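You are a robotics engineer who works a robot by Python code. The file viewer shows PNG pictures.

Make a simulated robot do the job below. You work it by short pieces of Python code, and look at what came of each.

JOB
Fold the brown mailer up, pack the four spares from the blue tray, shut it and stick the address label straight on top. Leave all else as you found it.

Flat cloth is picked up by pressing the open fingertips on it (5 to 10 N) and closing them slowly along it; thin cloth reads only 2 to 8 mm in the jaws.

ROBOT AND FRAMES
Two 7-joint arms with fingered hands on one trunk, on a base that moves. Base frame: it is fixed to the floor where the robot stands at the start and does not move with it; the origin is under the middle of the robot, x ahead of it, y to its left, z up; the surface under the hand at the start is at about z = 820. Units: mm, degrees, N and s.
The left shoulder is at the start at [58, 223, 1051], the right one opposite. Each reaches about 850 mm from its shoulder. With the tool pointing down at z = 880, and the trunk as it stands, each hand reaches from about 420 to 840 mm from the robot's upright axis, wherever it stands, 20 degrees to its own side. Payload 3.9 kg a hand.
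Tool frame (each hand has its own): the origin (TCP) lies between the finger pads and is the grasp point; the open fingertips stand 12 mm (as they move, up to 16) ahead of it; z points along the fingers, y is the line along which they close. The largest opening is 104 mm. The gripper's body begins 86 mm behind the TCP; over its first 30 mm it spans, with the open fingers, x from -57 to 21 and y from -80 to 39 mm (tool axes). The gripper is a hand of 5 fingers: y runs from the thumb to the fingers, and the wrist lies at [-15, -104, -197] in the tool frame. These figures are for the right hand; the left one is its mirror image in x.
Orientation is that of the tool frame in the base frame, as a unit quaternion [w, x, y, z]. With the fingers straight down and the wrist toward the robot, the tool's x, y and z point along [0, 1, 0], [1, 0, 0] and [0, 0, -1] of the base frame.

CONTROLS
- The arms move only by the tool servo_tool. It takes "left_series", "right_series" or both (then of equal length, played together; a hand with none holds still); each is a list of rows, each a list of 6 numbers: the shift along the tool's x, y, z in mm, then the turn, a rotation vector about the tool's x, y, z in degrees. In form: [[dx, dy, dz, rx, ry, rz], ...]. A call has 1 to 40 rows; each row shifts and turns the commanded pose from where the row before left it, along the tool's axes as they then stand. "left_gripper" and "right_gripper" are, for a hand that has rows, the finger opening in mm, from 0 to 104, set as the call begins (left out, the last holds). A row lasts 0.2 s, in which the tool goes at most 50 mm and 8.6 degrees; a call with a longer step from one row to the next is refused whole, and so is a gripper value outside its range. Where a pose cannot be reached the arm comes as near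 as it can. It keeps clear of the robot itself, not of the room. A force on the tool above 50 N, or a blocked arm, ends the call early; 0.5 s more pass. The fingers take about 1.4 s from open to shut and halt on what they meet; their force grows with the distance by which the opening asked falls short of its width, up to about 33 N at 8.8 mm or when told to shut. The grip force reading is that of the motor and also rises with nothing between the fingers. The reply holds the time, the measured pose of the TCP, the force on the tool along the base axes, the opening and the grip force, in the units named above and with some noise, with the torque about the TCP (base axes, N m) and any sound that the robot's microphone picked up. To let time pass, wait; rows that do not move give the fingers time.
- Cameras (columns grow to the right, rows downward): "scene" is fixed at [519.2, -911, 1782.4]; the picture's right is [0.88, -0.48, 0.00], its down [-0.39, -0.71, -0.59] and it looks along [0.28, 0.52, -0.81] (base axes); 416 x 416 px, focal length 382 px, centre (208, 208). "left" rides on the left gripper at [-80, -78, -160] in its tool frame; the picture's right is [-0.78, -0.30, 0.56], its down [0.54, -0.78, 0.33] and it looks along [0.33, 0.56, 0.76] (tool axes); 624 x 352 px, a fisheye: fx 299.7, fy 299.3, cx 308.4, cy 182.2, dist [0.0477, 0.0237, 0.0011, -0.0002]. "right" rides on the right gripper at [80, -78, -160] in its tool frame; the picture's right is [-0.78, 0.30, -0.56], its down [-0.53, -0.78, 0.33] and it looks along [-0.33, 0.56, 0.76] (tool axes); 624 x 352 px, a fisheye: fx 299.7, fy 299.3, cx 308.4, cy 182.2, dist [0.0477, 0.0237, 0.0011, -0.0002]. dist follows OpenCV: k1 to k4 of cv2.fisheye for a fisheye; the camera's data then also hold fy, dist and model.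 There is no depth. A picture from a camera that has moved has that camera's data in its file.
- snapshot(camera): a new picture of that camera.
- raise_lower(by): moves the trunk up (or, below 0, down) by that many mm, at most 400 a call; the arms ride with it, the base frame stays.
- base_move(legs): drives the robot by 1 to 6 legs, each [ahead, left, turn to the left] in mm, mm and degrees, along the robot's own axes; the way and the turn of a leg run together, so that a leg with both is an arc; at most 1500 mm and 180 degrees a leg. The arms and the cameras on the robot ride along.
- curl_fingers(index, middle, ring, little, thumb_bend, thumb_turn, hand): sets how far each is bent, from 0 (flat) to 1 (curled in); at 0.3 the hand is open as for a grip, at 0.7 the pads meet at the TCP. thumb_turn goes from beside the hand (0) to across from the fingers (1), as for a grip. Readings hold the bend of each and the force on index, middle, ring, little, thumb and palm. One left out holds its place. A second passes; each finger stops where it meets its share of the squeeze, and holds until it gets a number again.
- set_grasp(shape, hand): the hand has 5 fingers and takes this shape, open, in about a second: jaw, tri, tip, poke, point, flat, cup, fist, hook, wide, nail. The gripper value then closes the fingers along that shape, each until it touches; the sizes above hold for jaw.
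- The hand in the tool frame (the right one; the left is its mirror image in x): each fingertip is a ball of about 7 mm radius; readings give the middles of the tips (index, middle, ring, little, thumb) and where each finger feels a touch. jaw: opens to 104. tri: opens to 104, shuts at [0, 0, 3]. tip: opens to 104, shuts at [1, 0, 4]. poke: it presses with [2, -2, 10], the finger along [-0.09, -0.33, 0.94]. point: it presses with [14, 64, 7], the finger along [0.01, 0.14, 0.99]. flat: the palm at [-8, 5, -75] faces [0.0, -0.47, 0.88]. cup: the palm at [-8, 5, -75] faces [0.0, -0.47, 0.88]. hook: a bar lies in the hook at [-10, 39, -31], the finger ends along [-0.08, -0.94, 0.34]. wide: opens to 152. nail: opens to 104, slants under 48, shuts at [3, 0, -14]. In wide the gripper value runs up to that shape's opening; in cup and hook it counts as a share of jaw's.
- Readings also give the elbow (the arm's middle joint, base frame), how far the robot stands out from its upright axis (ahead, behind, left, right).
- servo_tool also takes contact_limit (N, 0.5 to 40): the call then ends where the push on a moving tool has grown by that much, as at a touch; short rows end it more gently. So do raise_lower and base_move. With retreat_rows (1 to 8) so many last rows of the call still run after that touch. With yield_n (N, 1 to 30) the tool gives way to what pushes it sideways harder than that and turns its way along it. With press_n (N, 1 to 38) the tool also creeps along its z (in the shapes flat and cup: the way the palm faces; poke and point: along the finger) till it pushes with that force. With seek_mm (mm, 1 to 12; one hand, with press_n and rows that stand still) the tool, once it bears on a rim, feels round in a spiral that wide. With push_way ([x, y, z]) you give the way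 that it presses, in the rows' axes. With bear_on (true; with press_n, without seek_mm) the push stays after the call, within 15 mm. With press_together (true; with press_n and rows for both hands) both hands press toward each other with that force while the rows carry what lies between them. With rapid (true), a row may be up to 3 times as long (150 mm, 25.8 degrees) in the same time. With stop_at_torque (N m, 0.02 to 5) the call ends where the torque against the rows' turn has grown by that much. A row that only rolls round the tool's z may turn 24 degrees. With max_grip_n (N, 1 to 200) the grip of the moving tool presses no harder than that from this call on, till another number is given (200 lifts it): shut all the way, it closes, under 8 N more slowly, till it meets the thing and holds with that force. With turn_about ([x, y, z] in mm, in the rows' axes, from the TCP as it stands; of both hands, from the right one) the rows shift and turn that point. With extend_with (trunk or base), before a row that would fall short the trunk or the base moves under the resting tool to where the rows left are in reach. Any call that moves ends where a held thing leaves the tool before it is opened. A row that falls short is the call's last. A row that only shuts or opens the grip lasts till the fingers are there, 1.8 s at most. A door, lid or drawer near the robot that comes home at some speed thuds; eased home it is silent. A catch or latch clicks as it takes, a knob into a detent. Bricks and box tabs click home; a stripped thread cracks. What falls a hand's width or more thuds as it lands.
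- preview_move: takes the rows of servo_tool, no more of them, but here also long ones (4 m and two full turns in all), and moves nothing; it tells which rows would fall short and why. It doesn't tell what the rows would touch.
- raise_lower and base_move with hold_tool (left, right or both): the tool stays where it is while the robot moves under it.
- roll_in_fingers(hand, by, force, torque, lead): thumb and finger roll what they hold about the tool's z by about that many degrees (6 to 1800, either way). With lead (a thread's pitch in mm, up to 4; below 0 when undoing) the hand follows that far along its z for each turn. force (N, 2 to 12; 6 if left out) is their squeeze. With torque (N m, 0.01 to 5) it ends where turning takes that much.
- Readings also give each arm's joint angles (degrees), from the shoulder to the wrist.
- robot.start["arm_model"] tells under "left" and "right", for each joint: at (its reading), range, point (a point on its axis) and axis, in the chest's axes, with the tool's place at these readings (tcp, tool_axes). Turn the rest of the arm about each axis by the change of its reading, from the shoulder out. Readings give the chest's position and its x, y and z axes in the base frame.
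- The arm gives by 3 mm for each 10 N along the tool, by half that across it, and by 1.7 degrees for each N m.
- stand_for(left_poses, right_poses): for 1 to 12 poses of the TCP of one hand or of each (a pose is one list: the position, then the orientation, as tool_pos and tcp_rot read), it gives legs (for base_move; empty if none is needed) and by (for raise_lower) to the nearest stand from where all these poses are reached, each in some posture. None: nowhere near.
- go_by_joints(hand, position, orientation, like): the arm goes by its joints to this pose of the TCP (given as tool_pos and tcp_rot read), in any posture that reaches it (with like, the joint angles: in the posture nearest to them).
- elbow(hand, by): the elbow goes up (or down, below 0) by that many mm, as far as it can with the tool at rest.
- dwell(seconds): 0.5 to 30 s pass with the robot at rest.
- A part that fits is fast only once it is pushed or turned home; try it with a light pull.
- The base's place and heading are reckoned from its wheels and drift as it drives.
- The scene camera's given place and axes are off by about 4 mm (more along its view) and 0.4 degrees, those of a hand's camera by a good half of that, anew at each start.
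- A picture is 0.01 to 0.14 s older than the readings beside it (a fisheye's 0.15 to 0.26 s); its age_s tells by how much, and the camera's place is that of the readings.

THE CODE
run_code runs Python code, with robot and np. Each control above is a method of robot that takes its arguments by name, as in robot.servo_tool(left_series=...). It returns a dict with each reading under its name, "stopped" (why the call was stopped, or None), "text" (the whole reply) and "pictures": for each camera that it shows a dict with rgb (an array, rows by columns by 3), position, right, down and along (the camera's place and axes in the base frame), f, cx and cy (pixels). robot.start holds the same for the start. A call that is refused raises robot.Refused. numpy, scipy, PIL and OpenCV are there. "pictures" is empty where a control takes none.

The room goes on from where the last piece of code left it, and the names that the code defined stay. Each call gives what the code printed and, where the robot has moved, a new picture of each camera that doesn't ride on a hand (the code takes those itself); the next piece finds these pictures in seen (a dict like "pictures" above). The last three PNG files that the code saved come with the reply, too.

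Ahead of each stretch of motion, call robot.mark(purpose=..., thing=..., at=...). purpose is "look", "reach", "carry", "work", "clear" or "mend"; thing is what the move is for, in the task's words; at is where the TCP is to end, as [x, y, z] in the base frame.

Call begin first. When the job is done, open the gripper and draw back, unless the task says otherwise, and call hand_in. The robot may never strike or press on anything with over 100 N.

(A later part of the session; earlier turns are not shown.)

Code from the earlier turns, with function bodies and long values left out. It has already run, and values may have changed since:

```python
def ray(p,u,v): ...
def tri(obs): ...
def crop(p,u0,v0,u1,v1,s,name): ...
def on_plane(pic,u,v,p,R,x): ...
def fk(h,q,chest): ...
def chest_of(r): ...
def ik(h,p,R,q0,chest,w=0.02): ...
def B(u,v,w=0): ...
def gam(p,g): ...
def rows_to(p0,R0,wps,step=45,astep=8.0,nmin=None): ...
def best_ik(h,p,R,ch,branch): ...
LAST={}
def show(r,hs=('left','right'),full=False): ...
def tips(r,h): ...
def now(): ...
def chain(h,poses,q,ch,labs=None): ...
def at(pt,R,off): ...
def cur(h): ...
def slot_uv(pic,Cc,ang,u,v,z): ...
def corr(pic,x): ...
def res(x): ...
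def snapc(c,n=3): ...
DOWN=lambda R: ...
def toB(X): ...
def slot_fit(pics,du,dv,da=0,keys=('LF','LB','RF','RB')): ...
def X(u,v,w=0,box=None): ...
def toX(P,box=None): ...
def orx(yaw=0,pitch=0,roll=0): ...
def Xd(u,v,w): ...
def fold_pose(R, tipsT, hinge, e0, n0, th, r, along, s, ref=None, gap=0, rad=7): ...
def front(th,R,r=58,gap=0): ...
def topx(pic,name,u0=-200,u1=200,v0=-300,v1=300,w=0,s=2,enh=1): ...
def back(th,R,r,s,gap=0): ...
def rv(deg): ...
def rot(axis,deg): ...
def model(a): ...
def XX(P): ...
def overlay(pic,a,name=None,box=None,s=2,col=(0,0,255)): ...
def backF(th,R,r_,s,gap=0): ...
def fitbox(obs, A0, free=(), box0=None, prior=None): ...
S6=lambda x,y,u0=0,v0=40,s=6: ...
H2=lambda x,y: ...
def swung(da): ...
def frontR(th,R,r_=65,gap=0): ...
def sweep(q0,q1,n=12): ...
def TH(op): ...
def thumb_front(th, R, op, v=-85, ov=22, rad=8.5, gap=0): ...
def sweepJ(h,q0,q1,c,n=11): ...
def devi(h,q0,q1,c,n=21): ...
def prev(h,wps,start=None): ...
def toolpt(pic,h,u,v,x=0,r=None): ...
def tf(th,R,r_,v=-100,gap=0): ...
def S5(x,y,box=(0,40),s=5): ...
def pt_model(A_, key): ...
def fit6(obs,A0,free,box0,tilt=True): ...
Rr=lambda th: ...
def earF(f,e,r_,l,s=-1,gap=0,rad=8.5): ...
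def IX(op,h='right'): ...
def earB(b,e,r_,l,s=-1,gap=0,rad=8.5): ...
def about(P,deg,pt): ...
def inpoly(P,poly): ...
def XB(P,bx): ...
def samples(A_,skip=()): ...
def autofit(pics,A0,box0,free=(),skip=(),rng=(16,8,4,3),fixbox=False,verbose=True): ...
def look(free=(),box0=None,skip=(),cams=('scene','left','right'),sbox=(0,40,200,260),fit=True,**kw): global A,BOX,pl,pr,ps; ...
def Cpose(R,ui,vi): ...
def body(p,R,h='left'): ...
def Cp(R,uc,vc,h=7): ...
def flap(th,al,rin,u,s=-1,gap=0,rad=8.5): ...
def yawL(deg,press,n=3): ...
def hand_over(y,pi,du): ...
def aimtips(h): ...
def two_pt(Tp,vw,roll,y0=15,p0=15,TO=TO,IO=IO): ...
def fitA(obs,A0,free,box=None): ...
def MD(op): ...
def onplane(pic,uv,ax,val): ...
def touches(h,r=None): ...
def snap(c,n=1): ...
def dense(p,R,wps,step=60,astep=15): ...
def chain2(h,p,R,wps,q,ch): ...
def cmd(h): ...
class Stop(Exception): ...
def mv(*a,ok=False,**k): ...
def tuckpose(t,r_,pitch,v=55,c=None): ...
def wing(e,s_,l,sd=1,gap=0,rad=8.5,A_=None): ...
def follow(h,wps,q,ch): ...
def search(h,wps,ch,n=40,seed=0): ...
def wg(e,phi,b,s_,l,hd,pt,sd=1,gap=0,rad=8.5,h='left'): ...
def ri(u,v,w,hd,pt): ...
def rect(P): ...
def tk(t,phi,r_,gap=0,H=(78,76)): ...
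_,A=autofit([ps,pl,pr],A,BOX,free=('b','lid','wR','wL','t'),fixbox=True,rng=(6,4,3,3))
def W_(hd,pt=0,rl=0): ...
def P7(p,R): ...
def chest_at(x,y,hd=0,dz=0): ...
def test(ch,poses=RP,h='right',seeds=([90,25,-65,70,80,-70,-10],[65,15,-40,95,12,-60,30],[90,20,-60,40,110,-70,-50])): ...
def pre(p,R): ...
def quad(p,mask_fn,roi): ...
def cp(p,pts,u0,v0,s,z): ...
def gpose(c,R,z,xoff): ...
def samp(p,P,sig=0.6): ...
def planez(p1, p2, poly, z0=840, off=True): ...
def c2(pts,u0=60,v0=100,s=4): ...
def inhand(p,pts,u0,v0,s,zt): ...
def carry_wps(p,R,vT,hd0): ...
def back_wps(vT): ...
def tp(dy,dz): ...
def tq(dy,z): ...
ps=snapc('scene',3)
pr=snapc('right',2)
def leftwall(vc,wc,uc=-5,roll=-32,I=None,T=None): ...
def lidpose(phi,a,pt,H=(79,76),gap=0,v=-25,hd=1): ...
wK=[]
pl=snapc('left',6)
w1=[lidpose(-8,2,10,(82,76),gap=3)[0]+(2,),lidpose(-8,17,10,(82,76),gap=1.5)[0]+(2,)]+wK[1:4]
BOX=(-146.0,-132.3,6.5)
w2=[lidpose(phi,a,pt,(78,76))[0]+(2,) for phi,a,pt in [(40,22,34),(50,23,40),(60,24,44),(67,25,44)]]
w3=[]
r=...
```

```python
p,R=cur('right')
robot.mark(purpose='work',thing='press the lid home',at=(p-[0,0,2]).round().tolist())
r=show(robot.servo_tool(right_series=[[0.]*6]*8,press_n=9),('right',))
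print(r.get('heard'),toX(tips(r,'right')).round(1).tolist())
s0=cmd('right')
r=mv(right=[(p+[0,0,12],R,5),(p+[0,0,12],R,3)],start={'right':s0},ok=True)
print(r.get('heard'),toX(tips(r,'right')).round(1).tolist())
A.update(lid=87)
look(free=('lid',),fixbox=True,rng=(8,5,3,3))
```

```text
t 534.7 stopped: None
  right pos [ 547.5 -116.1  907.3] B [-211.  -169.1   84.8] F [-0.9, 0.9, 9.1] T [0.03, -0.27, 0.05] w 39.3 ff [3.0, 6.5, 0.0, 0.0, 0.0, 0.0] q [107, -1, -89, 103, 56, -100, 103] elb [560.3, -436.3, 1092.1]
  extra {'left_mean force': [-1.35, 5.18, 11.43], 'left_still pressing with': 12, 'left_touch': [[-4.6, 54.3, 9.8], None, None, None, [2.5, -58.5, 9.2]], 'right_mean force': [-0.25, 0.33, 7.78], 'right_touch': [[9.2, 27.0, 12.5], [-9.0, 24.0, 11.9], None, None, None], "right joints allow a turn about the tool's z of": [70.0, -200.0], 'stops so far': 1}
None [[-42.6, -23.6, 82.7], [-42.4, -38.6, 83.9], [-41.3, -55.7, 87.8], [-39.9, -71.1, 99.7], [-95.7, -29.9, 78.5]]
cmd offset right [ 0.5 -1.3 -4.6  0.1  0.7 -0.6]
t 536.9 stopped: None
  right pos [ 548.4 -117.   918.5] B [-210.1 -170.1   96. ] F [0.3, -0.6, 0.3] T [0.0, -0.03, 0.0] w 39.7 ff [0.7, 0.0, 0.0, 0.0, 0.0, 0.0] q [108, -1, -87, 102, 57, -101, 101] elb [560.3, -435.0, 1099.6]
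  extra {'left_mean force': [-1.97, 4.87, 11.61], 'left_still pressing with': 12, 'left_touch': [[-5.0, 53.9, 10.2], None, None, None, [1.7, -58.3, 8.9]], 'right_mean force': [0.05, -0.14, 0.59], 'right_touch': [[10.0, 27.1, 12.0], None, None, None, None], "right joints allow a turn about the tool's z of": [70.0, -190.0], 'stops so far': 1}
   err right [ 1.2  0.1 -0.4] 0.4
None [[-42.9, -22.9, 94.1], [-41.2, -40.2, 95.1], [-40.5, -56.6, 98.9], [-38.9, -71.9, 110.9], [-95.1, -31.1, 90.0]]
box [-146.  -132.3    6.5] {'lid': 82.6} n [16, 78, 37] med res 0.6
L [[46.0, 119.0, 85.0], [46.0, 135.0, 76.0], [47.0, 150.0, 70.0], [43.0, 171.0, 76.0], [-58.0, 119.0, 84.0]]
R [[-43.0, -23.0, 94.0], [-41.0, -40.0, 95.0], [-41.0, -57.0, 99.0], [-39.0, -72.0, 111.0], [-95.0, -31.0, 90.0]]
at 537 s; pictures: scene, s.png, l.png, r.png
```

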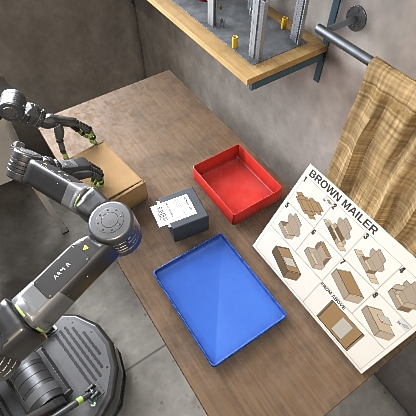

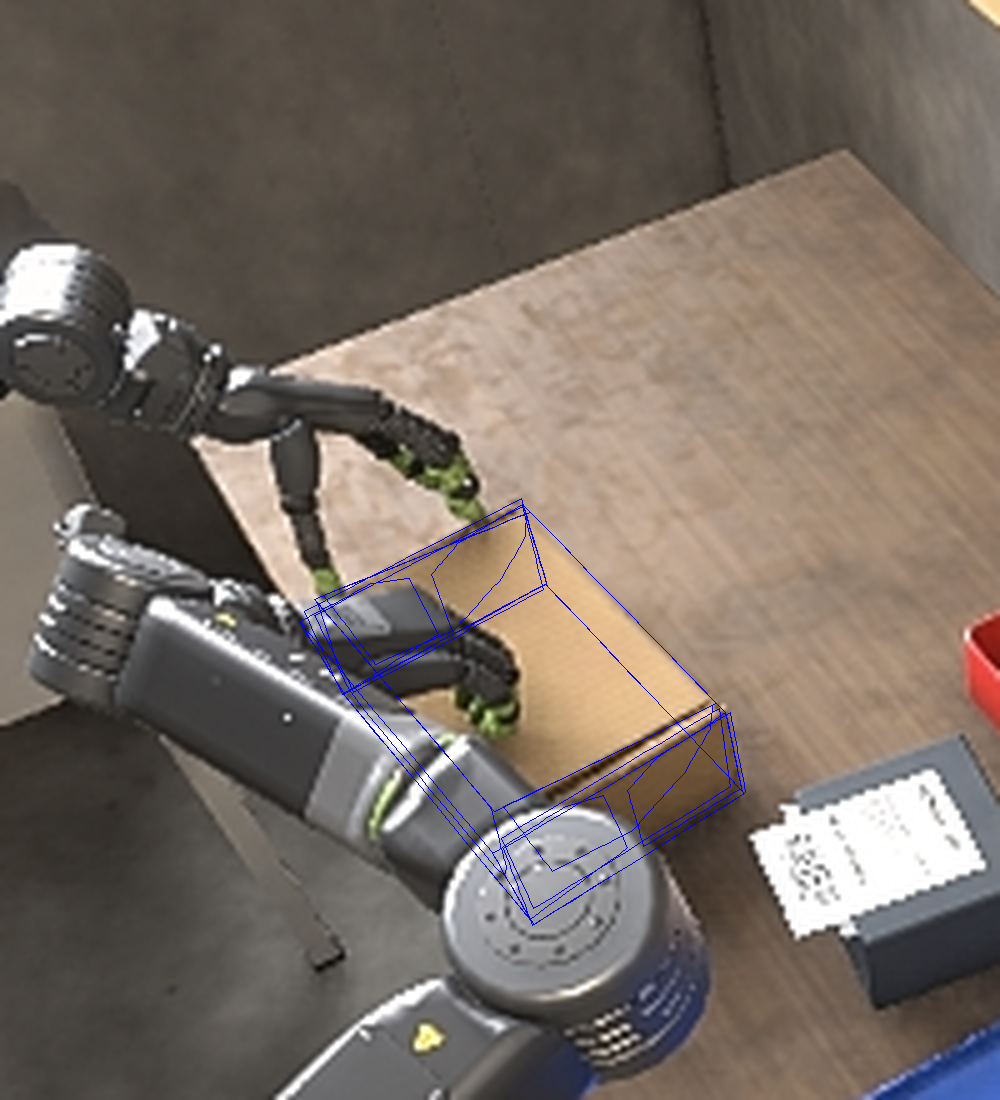

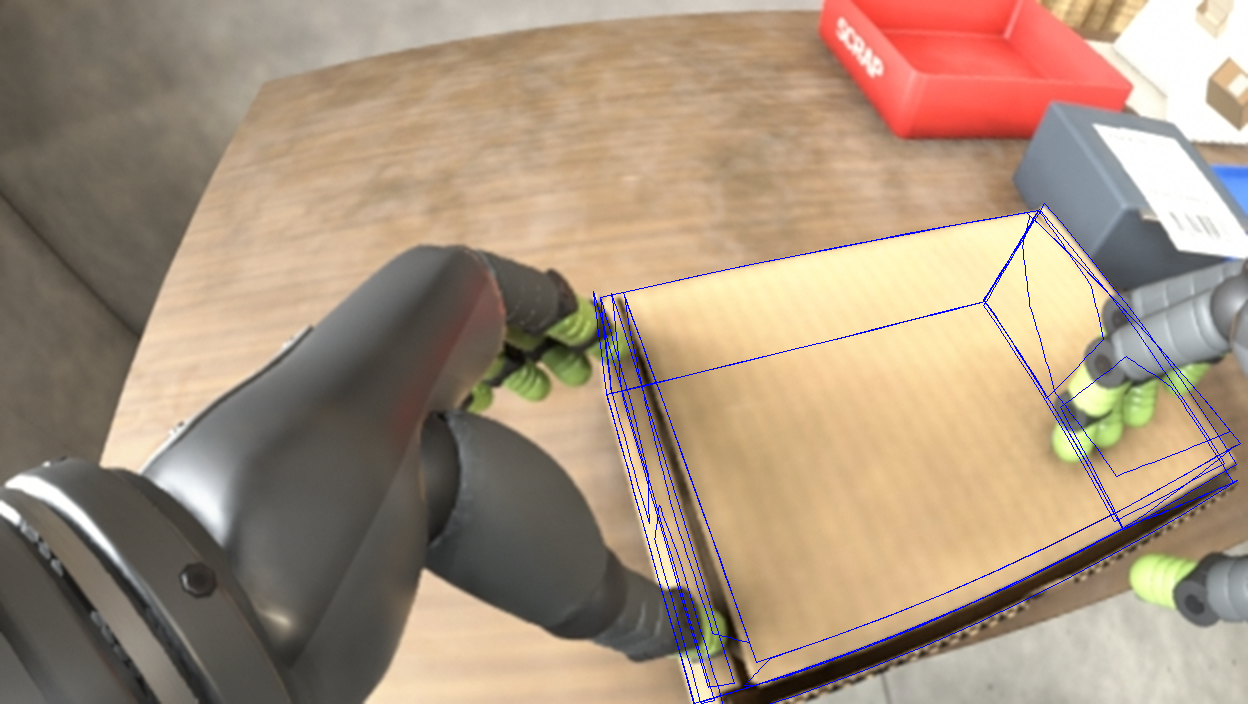

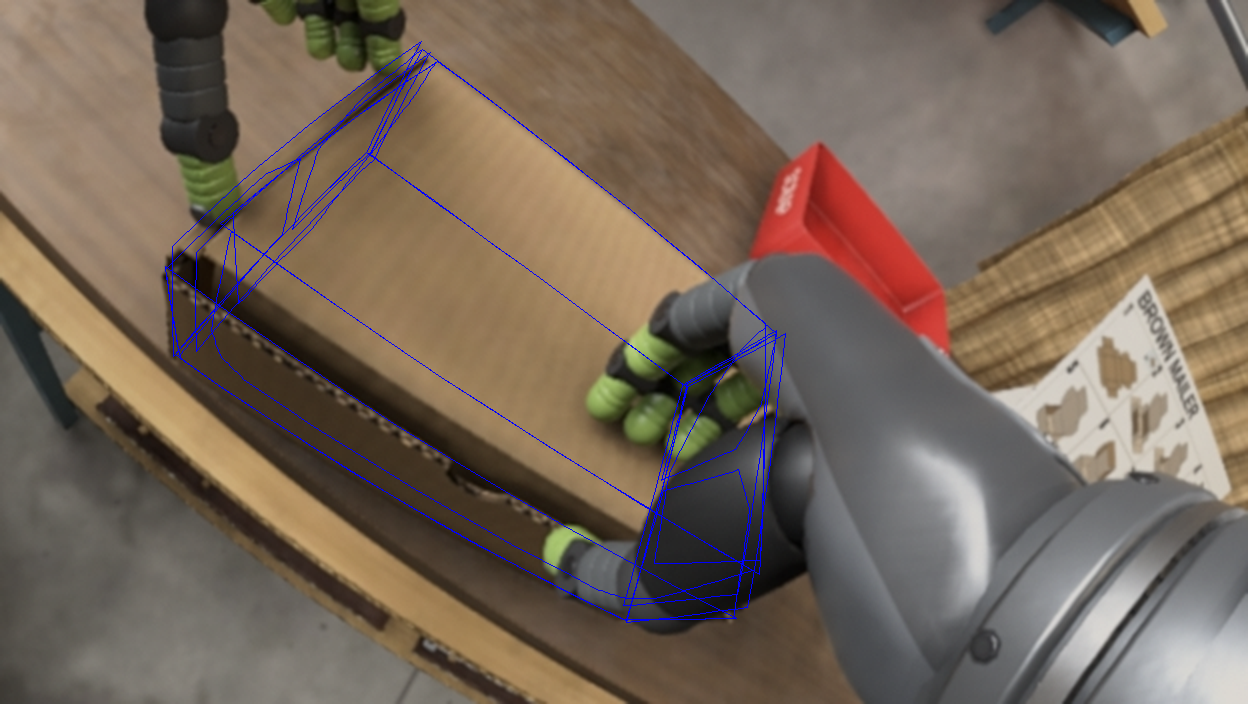

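```python
for i in range(4):
    r=robot.dwell(seconds=4); LAST['r']=r
    print(r['time_s'],r['right_finger forces'],r.get('right_mean force'),r['right_wrist_force'],r['right_tool_pos'])
pc=snapc('scene',10); crop(pc,245,150,416,385,6,'card.png')
```

```text
540.9 [0.0, 0.5, 0.0, 0.0, 0.0, 0.0] [-0.01, 0.21, 0.81] [-0.1, -0.1, -0.1] [548.4, -117.1, 918.6]
544.9 [0.0, 1.2, 0.1, 0.0, 0.0, 0.0] [-0.19, 0.09, 1.1] [0.9, 0.3, 0.9] [548.4, -117.1, 918.6]
548.9 [0.9, 0.0, 0.0, 0.1, 0.0, 0.1] [-0.07, -0.05, 0.96] [0.6, -0.4, 0.8] [548.3, -117.0, 918.5]
552.9 [0.5, 0.0, 0.0, 0.0, 0.0, 0.1] [0.2, -0.01, 0.79] [-0.4, 0.0, 0.7] [548.3, -117.0, 918.3]
at 553 s; pictures: scene, card.png
```

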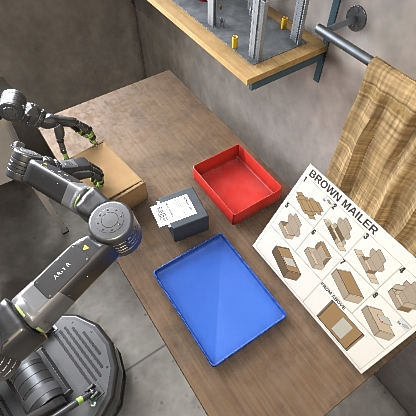

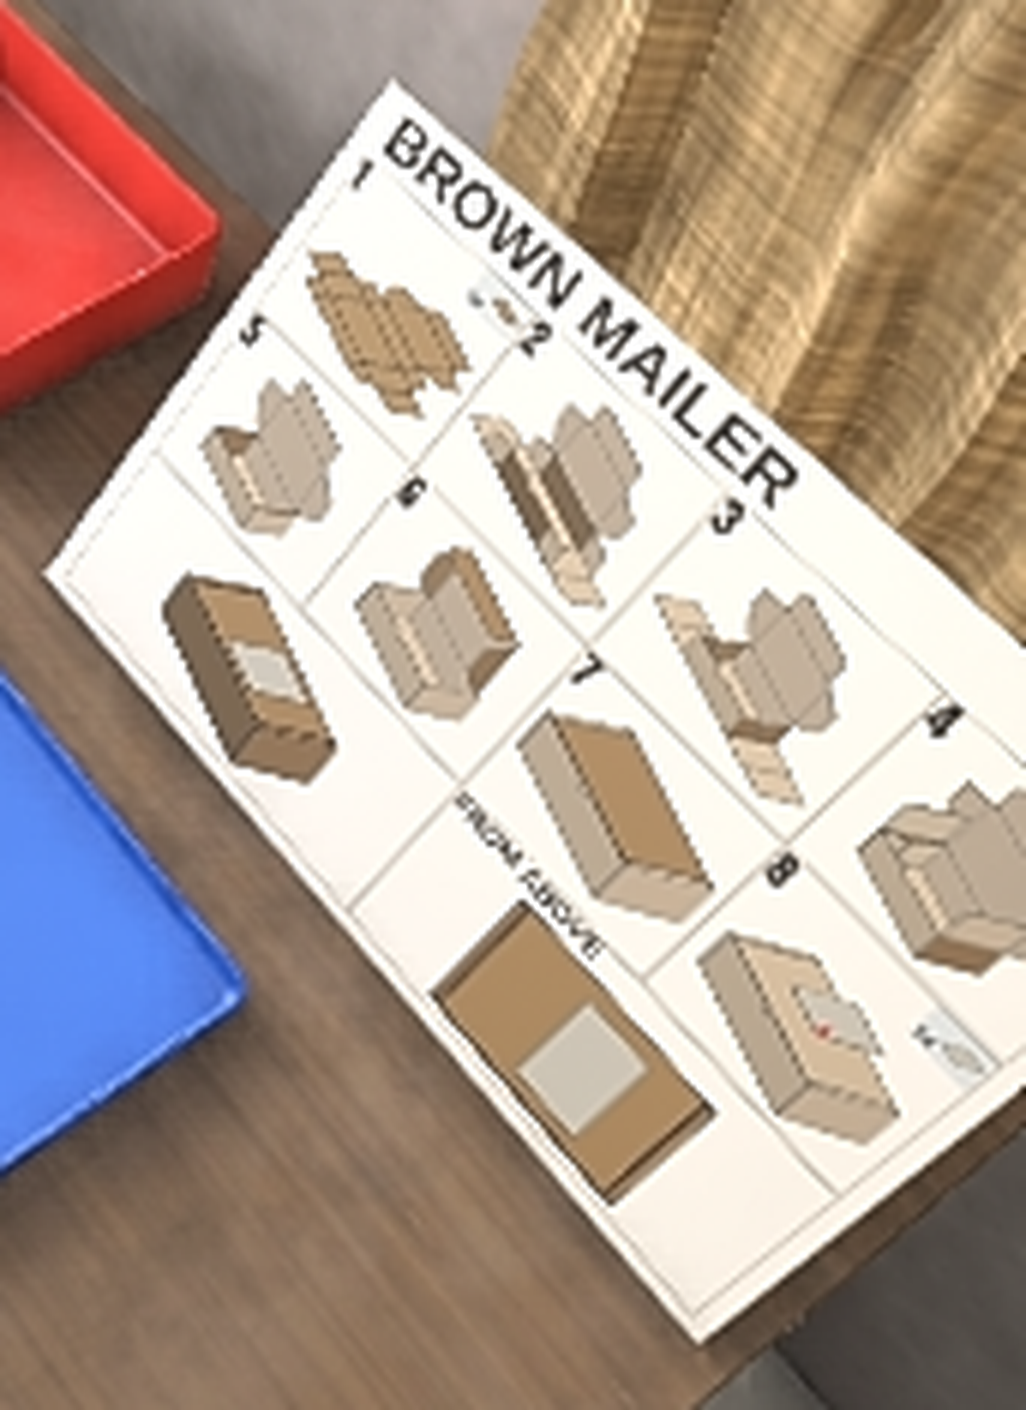

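```python
def lidp(phi,a,pt,op,H=(78,76),gap=0,v=-25,hd=1):
    f=np.radians(phi); d=np.array([-np.sin(f),np.cos(f)]); m=np.array([np.cos(f),np.sin(f)])
    C_=np.array(H)+150*d; I=C_-a*d+(8.6+gap)*m
    wp=at(X(I[0],v,I[1]),orx(hd,pt),IX(op,'right')); T=toX(wp[0]+wp[1]@TH(op))[[0,2]]; e=T-C_
    return wp,dict(C=C_.round(),I=I.round(),T=T.round(),r=round(np.linalg.norm(e)),dep=round(np.degrees(np.arctan2(-e[1],-e[0]))))
ch=chest_of(LAST['r']); q0=np.array(LAST['r']['right_joint angles'])
def manifold(p,R,q0,n=14,sg=-1):
    q=q0.copy(); out=[]
    for i in range(n):
        qq=q.copy(); qq[0]+=sg*8; qq[2]-=sg*8
        q,e,er=ik('right',p,R,qq,ch); el=fk('right',q,ch)[2][3]
        out.append((q.round().astype(int).tolist(),el.round().tolist(),round(e+er,1)))
    return out
for hd in (1,15):
  for phi,pt in ((55,35),(45,62)):
    wp,inf=lidp(phi,12,pt,55,hd=hd); q,e,er=ik('right',*wp,q0,ch); print(hd,phi,pt,inf,q.round(),round(e,1),round(er,1))
    for o in manifold(*wp,q)[1::2]: print('    ',o)
```

```text
1 55 35 {'C': array([-45., 162.]), 'I': array([-30., 162.]), 'T': array([-88., 124.]), 'r': 58, 'dep': 41} [ 115.   -5.  -97.  112.   37. -110.  113.] 0.0 0.0
     ([108, -5, -93, 112, 30, -115, 106], [549.0, -413.0, 1102.0], np.float64(0.0))
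     ([108, -5, -92, 112, 30, -115, 106], [549.0, -413.0, 1099.0], np.float64(0.0))
     ([108, -5, -92, 112, 30, -115, 106], [549.0, -413.0, 1099.0], np.float64(0.0))
     ([108, -5, -92, 112, 30, -115, 106], [549.0, -413.0, 1099.0], np.float64(0.0))
     ([108, -5, -92, 112, 30, -115, 106], [549.0, -413.0, 1099.0], np.float64(0.0))
     ([108, -5, -92, 112, 30, -115, 106], [549.0, -413.0, 1099.0], np.float64(0.0))
     ([108, -5, -92, 112, 30, -115, 106], [549.0, -413.0, 1099.0], np.float64(0.0))
1 45 62 {'C': array([-28., 182.]), 'I': array([-13., 180.]), 'T': array([-48., 119.]), 'r': 66, 'dep': 72} [ 126.  -17. -121.  110.   28. -115.  134.] 0.0 0.0
     ([126, -17, -121, 110, 28, -115, 134], [492.0, -359.0, 1179.0], np.float64(0.0))
     ([126, -17, -121, 110, 28, -115, 134], [492.0, -359.0, 1179.0], np.float64(0.0))
     ([126, -17, -121, 110, 28, -115, 134], [492.0, -359.0, 1179.0], np.float64(0.0))
     ([126, -17, -121, 110, 28, -115, 134], [492.0, -359.0, 1179.0], np.float64(0.0))
     ([126, -17, -121, 110, 28, -115, 134], [492.0, -359.0, 1179.0], np.float64(0.0))
     ([126, -17, -121, 110, 28, -115, 134], [492.0, -359.0, 1179.0], np.float64(0.0))
     ([126, -17, -121, 110, 28, -115, 134], [492.0, -359.0, 1179.0], np.float64(0.0))
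15 55 35 {'C': array([-45., 162.]), 'I': array([-30., 162.]), 'T': array([-85., 124.]), 'r': 56, 'dep': 44} [114.   5. -97. 121.  30. -98. 106.] 0.0 0.0
     ([105, 5, -91, 121, 24, -102, 97], [569.0, -468.0, 1084.0], np.float64(0.0))
     ([97, 5, -84, 121, 18, -105, 89], [570.0, -466.0, 1039.0], np.float64(0.0))
     ([89, 4, -79, 121, 11, -107, 80], [564.0, -461.0, 996.0], np.float64(0.0))
     ([82, 2, -73, 121, 5, -108, 72], [552.0, -454.0, 957.0], np.float64(0.0))
     ([75, 0, -68, 121, -2, -109, 63], [536.0, -445.0, 922.0], np.float64(0.0))
     ([68, -3, -64, 121, -8, -108, 55], [515.0, -434.0, 891.0], np.float64(0.0))
     ([62, -7, -60, 121, -14, -106, 48], [491.0, -422.0, 863.0], np.float64(0.0))
15 45 62 {'C': array([-28., 182.]), 'I': array([-13., 180.]), 'T': array([-46., 119.]), 'r': 66, 'dep': 75} [ 116.   -2. -118.  119.    2. -108.  121.] 0.0 0.0
     ([109, 1, -113, 119, -5, -107, 113], [561.0, -446.0, 1101.0], np.float64(0.0))
     ([102, 4, -107, 119, -11, -106, 105], [568.0, -459.0, 1062.0], np.float64(0.0))
     ([94, 6, -101, 119, -18, -104, 96], [569.0, -470.0, 1020.0], np.float64(0.0))
     ([86, 7, -95, 119, -24, -101, 87], [563.0, -479.0, 975.0], np.float64(0.0))
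     ([77, 7, -88, 119, -30, -97, 79], [549.0, -484.0, 929.0], np.float64(0.0))
     ([68, 6, -81, 119, -36, -91, 71], [527.0, -485.0, 885.0], np.float64(0.0))
     ([59, 4, -74, 119, -40, -85, 63], [497.0, -481.0, 844.0], np.float64(0.0))
at 553 s; pictures: none, as the robot has not moved
```

```python
wA=[]
for phi,a,pt,hd in [(79,36,11,4),(67,28,22,8),(54,20,34,11),(42,14,45,13)]:
    wp,inf=lidp(phi,a,pt,90,hd=hd); wA.append(wp+(3,)); print(phi,inf)
robot.mark(purpose='mend',thing='tuck flap of the mailer (creased too far to hold the lid)',at=wA[-1][0].round().tolist())
r=mv(right=wA,right_gripper=90,ok=True)
print(r['right_fingertips'])
A.update(b=89,lid=48,t=93)
look(free=('lid','t'),fixbox=True,rng=(14,8,4,3))
print(A)
```

```text
79 {'C': array([-69., 105.]), 'I': array([-32., 106.]), 'T': array([-135.,   88.]), 'r': 68, 'dep': 14}
67 {'C': array([-60., 135.]), 'I': array([-31., 132.]), 'T': array([-127.,   94.]), 'r': 79, 'dep': 31}
54 {'C': array([-43., 164.]), 'I': array([-22., 159.]), 'T': array([-108.,  102.]), 'r': 89, 'dep': 44}
42 {'C': array([-22., 187.]), 'I': array([ -7., 183.]), 'T': array([-79., 110.]), 'r': 96, 'dep': 54}
t 555.8 stopped: None
  right pos [ 572.6 -122.4  971.4] B [-186.5 -177.6  148.9] F [-0.2, 1.0, 1.4] T [-0.02, 0.04, -0.01] w 89.8 ff [0.0, 0.0, 0.1, 0.0, 0.0, 0.0] q [117, 2, -106, 121, 22, -101, 114] elb [553.0, -453.4, 1147.0]
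  extra {'left_still pressing with': 12, 'left_touch': [[-5.0, 54.7, 10.2], None, None, None, [1.5, -57.5, 9.2]], "right joints allow a turn about the tool's z of": [60.0, -150.0], 'stops so far': 1}
   err right [-1.2 -1.4  0. ] 0.5
[[5.6, 52.1, 3.9], [-12.0, 51.6, 3.1], [-27.1, 53.3, 0.7], [-41.8, 52.4, -16.9], [0.6, -53.2, 2.4]]
box [-146.  -132.3    6.5] {'lid': 50.1, 't': 90.8} n [31, 66, 25] med res 1.2
L [[46.0, 119.0, 83.0], [45.0, 135.0, 76.0], [47.0, 150.0, 70.0], [43.0, 171.0, 76.0], [-58.0, 119.0, 84.0]]
R [[-8.0, -26.0, 183.0], [-5.0, -43.0, 183.0], [-2.0, -58.0, 186.0], [-11.0, -75.0, 198.0], [-81.0, -48.0, 110.0]]
{'b': 89, 'lid': 50.08379726281414, 'f': 84.89473227646968, 'efR': 92, 'ebR': 91, 'ebL': 90, 'oR': 89.10947168472839, 'iR': 180, 'efL': 90, 'oL': 90, 'iL': 180, 't': 90.78361409647167, 'wL': 90.64620806815383, 'wR': 87.61058437558485}
at 556 s; pictures: scene, s.png, l.png, r.png
```

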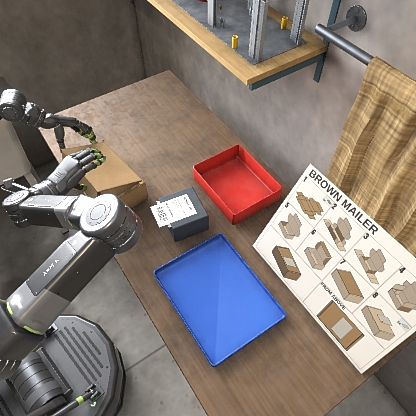

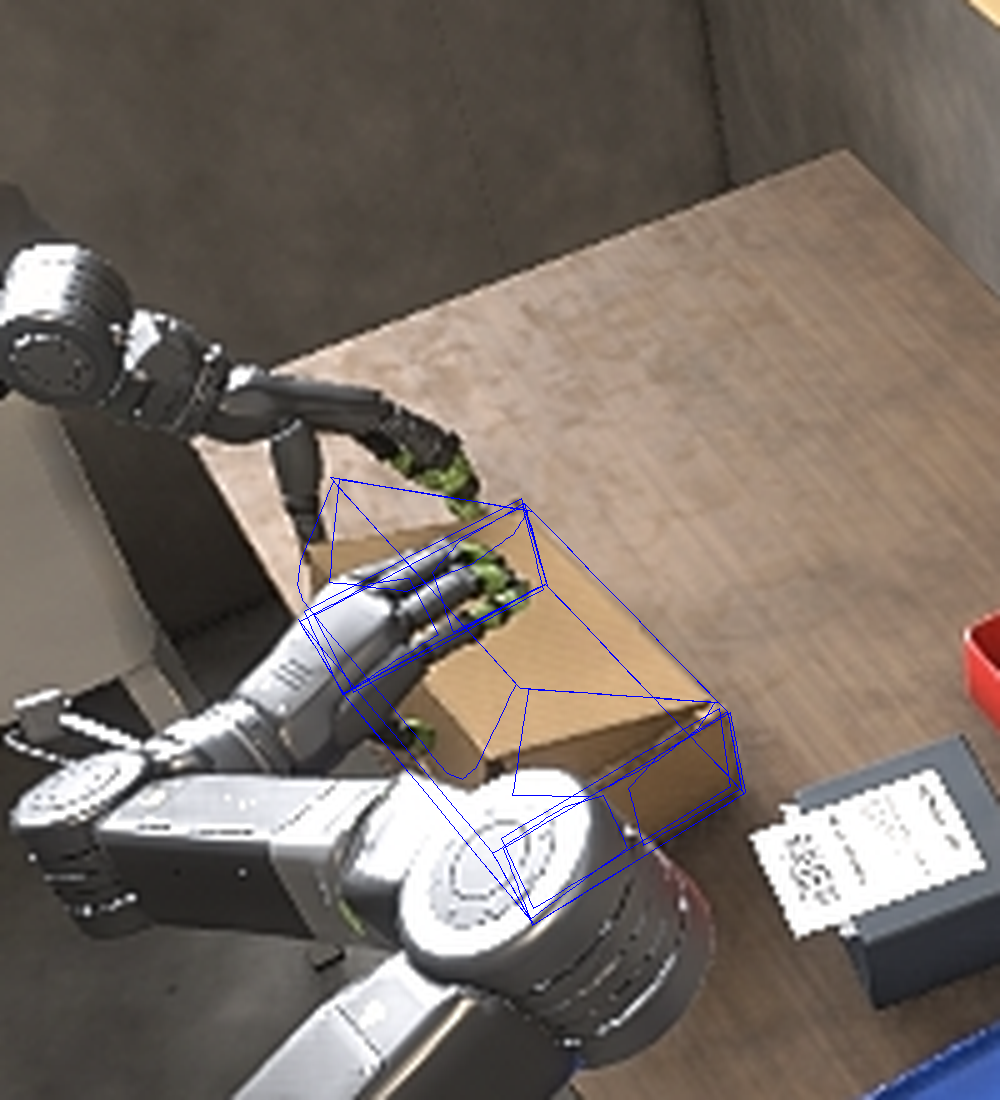

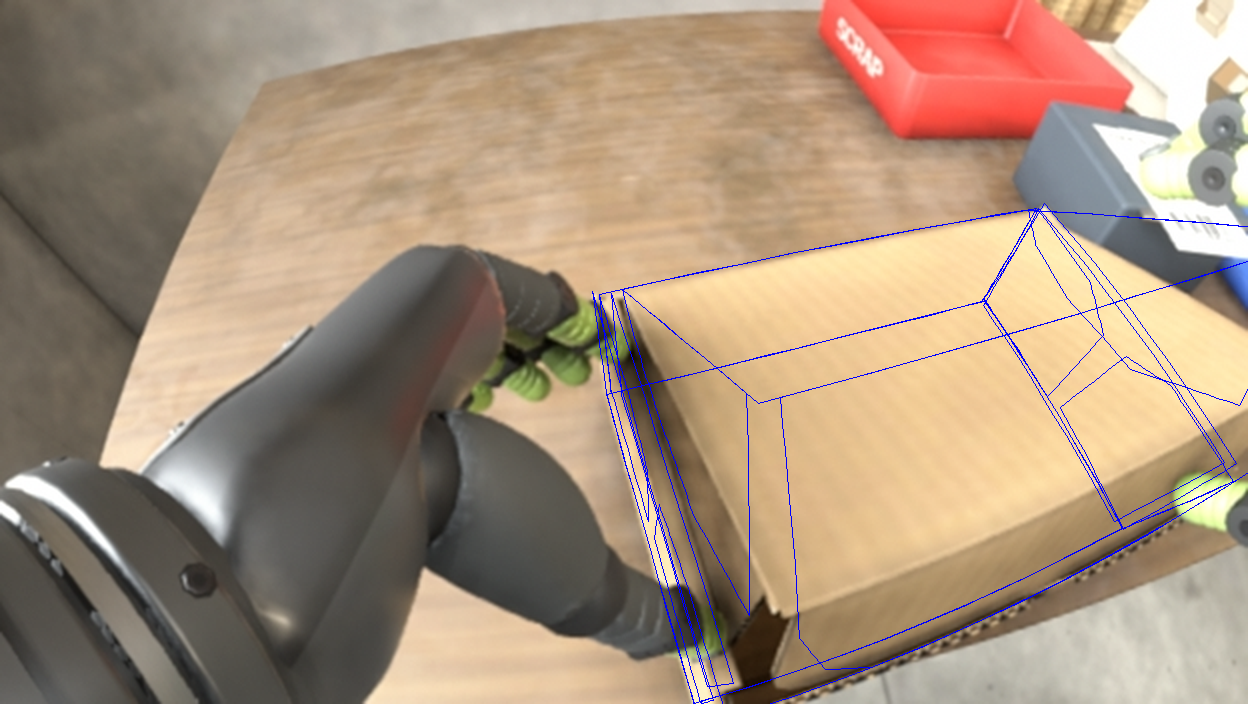

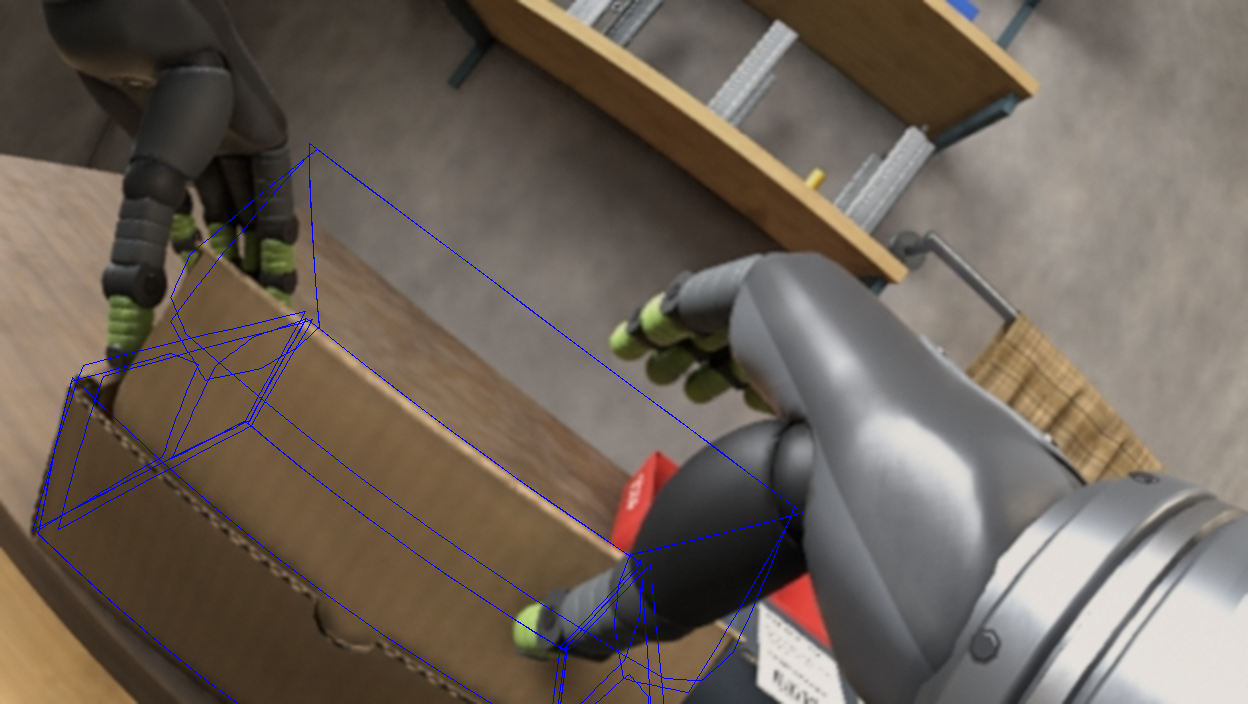

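```python
A.update(b=89,lid=68,t=97)
_,A=autofit([ps,pl,pr],A,BOX,free=('b','lid','t','f'),fixbox=True,rng=(6,4,3,3))
overlay(ps,A,'s.png',(50,90,160,200),8); overlay(pl,A,'l.png',(280,80,624,352),3); overlay(pr,A,'r.png',(0,80,400,352),3)
print(A); M=model(A); print(M['t'].round(1)[[0,3]],M['f'].round(1)[1],M['lid'].round(1)[0])
```

```text
box [-146.  -132.3    6.5] {'b': 93.2, 'lid': 60.1, 't': 98.8, 'f': 84.8} n [25, 74, 36] med res 0.72
{'b': 93.17135291234614, 'lid': 60.10532859100325, 'f': 84.79549888937589, 'efR': 92, 'ebR': 91, 'ebL': 90, 'oR': 89.10947168472839, 'iR': 180, 'efL': 90, 'oL': 90, 'iL': 180, 't': 98.8014262668227, 'wL': 90.64620806815383, 'wR': 87.61058437558485}
[[ -61.2 -103.   144.3]
 [ -84.   -85.    73.9]] [ -84.2 -116.5   78.7] [  72.7 -107.    76.9]
at 556 s; pictures: s.png, l.png, r.png
```

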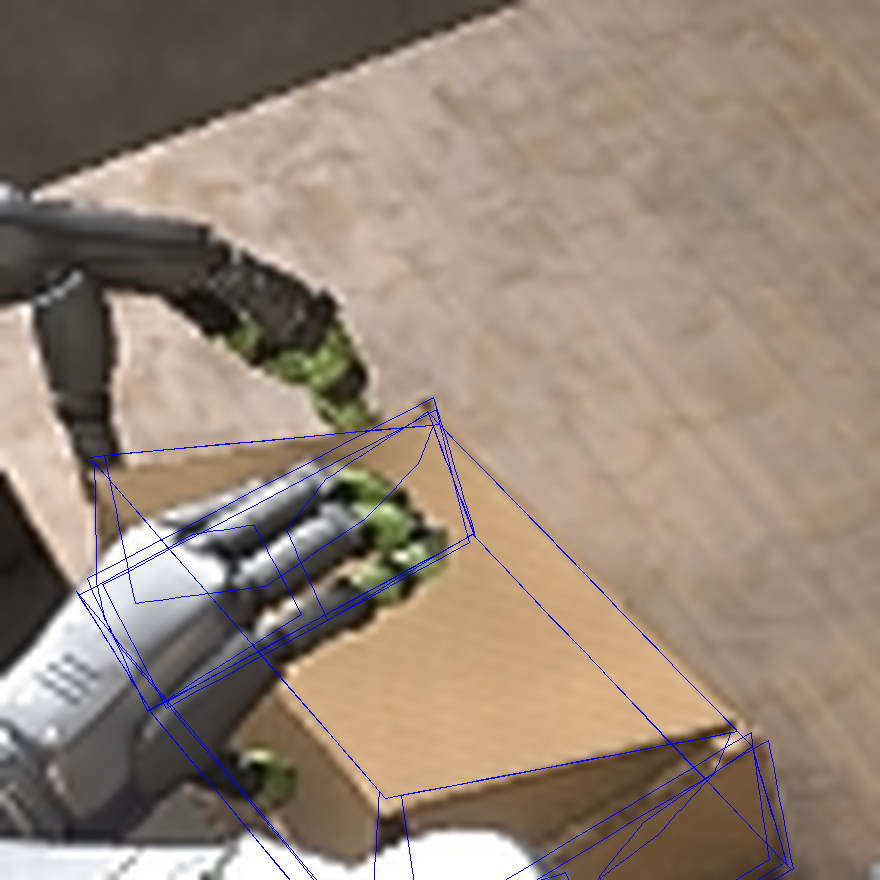

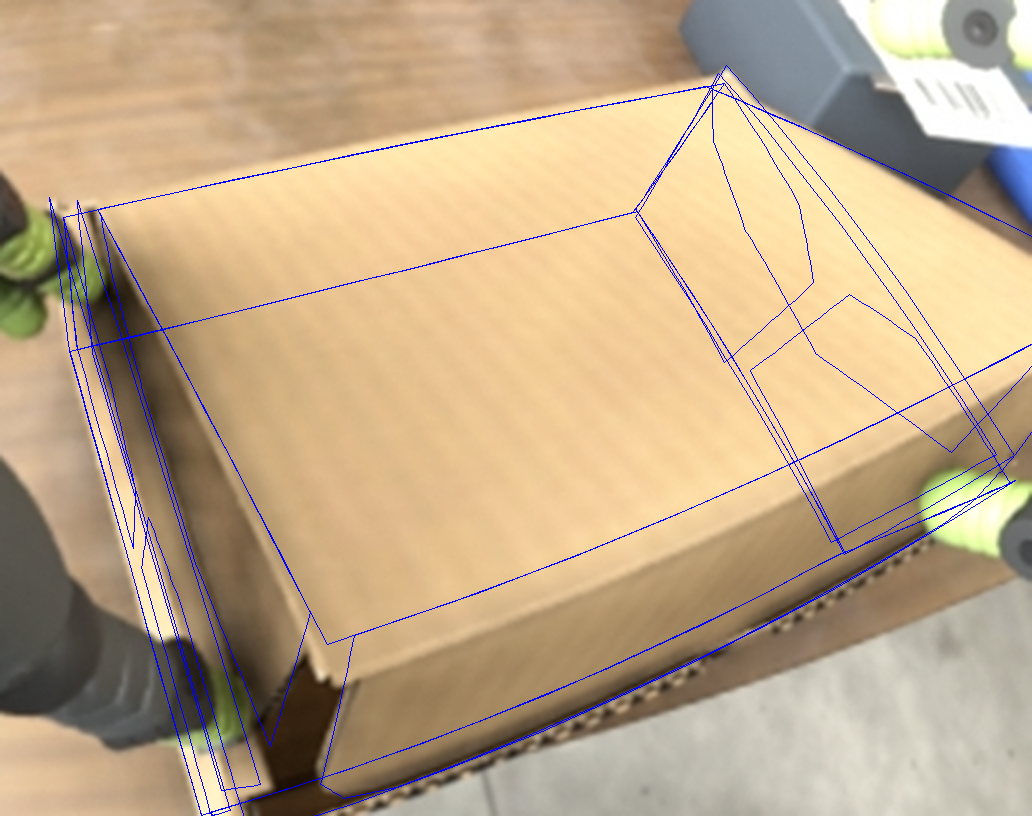

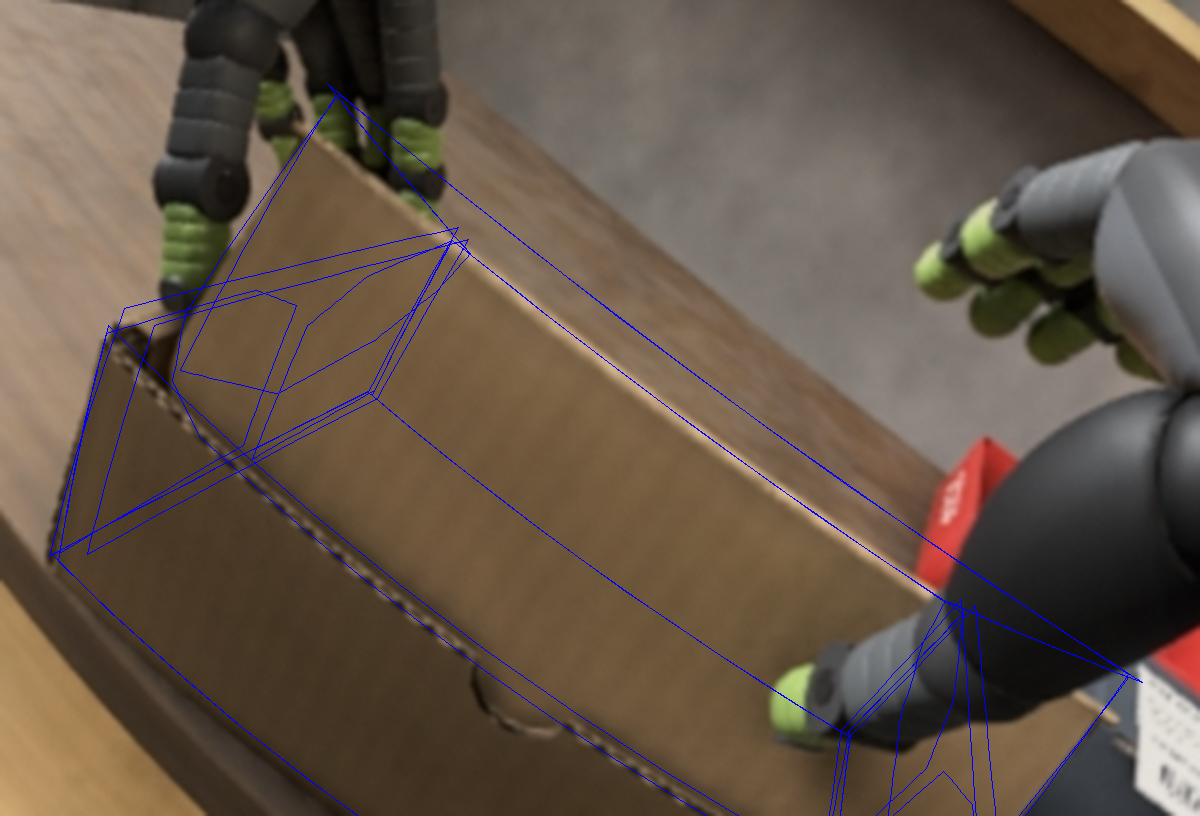

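```python
def px(x,y,u0,v0,s): return (u0+x/s-.5,v0+y/s-.5)
Xc,e=tri([(pl,*px(350,683,280,80,3)),(pr,*px(305,130,0,80,3))]); print(toX(Xc).round(1),e)
def rayuw(p,x,y,v):
    o=toX(p['position']); d=toX(p['position']+ray(p,x,y))-o; return (o+d*(v-o[1])/d[1]).round(1)
print('tuck side edge',rayuw(pl,*px(352,690,280,80,3),104),rayuw(pl,*px(322,765,280,80,3),104),rayuw(pr,*px(232,245,0,80,3),104),rayuw(pr,*px(172,360,0,80,3),104))
print(toX(pl['position']),toX(pr['position']))
```

```text
[-66.2 103.4 135.4] [array([ 0.1, -0.1]), array([-0.1, -0. ])]
tuck side edge [-67.4 104.  137.3] [-75.3 104.  102.3] [-71.1 104.  106.6] [-75.4 104.   76.6]
[-78.27047302 137.76510237 263.64600088] [-225.41087383   -0.24968015  207.15661659]
at 556 s; pictures: none, as the robot has not moved
```

```python
wR_=[ri(-48,-25,150,8,44)+(4,),lidpose(67,25,44,(77,76),hd=7)[0]+(2,)]
for phi,a,pt in [(58,24,43),(47,23,40),(35,22,35),(22,21,28),(8,20,20)]:
    wp,inf=lidpose(phi,a,pt,(78,76),hd=6,gap=1.5); wR_.append(wp+(2,)); print(phi,inf)
robot.mark(purpose='mend',thing='lid of the mailer (reopen)',at=wR_[-1][0].round().tolist())
r=mv(right=wR_,right_gripper=38,ok=True)
r=show(robot.dwell(seconds=0.8),('right',))
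A.update(b=88,lid=12,t=133)
look(fit=False)
```

```text
58 {'I': array([-24., 151.]), 'T': array([-63., 117.]), 't': 115, 'r': 41, 'E': array([-59.,  82.])}
47 {'I': array([ -8., 170.]), 'T': array([-49., 137.]), 't': 121, 'r': 44, 'E': array([-47., 106.])}
35 {'I': array([ 13., 187.]), 'T': array([-31., 158.]), 't': 126, 'r': 47, 'E': array([-32., 129.])}
22 {'I': array([ 39., 199.]), 'T': array([ -8., 176.]), 't': 131, 'r': 49, 'E': array([-12., 149.])}
8 {'I': array([ 70., 206.]), 'T': array([ 20., 190.]), 't': 135, 'r': 51, 'E': array([ 13., 165.])}
t 559.7 stopped: None
  right pos [ 660.2  -97.9 1025.2] B [ -97.1 -160.9  202.7] F [-2.2, 0.6, 1.3] T [0.01, 0.05, -0.01] w 37.5 ff [0.0, 0.0, 0.1, 0.1, 2.4, 0.1] q [112, 3, -82, 90, 46, -92, 82] elb [561.9, -458.0, 1126.4]
  extra {'left_still pressing with': 12, 'left_touch': [[-6.0, 55.3, 10.2], None, None, None, [-1.1, -57.3, 9.9]], 'right_touch': [None, None, None, None, [0.8, -22.0, 7.9]], "right joints allow a turn about the tool's z of": [70.0, -140.0], 'stops so far': 1}
   err right [ 0.7 -0.7  1.7] 0.3
t 560.5 stopped: None
  right pos [ 660.1  -97.9 1025. ] B [ -97.2 -160.9  202.5] F [-1.1, 1.2, 2.1] T [-0.01, 0.06, -0.03] w 37.2 ff [0.0, 0.1, 0.0, 0.0, 2.3, 0.0] q [112, 3, -82, 90, 46, -92, 82] elb [561.9, -458.0, 1126.4]
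  extra {'left_mean force': [-0.02, 3.14, 12.24], 'left_still pressing with': 12, 'left_touch': [[-6.1, 55.0, 10.3], None, None, None, [-1.6, -57.6, 10.2]], 'right_mean force': [-1.99, 0.67, 1.61], 'right_touch': [None, None, None, None, [-0.9, -22.9, 8.9]], 'stops so far': 1}
L [[45.0, 120.0, 84.0], [45.0, 134.0, 75.0], [46.0, 150.0, 70.0], [43.0, 170.0, 75.0], [-58.0, 117.0, 85.0]]
R [[71.0, -25.0, 208.0], [72.0, -43.0, 207.0], [74.0, -58.0, 212.0], [71.0, -74.0, 223.0], [21.0, -36.0, 190.0]]
at 561 s; pictures: scene, s.png, l.png, r.png
```

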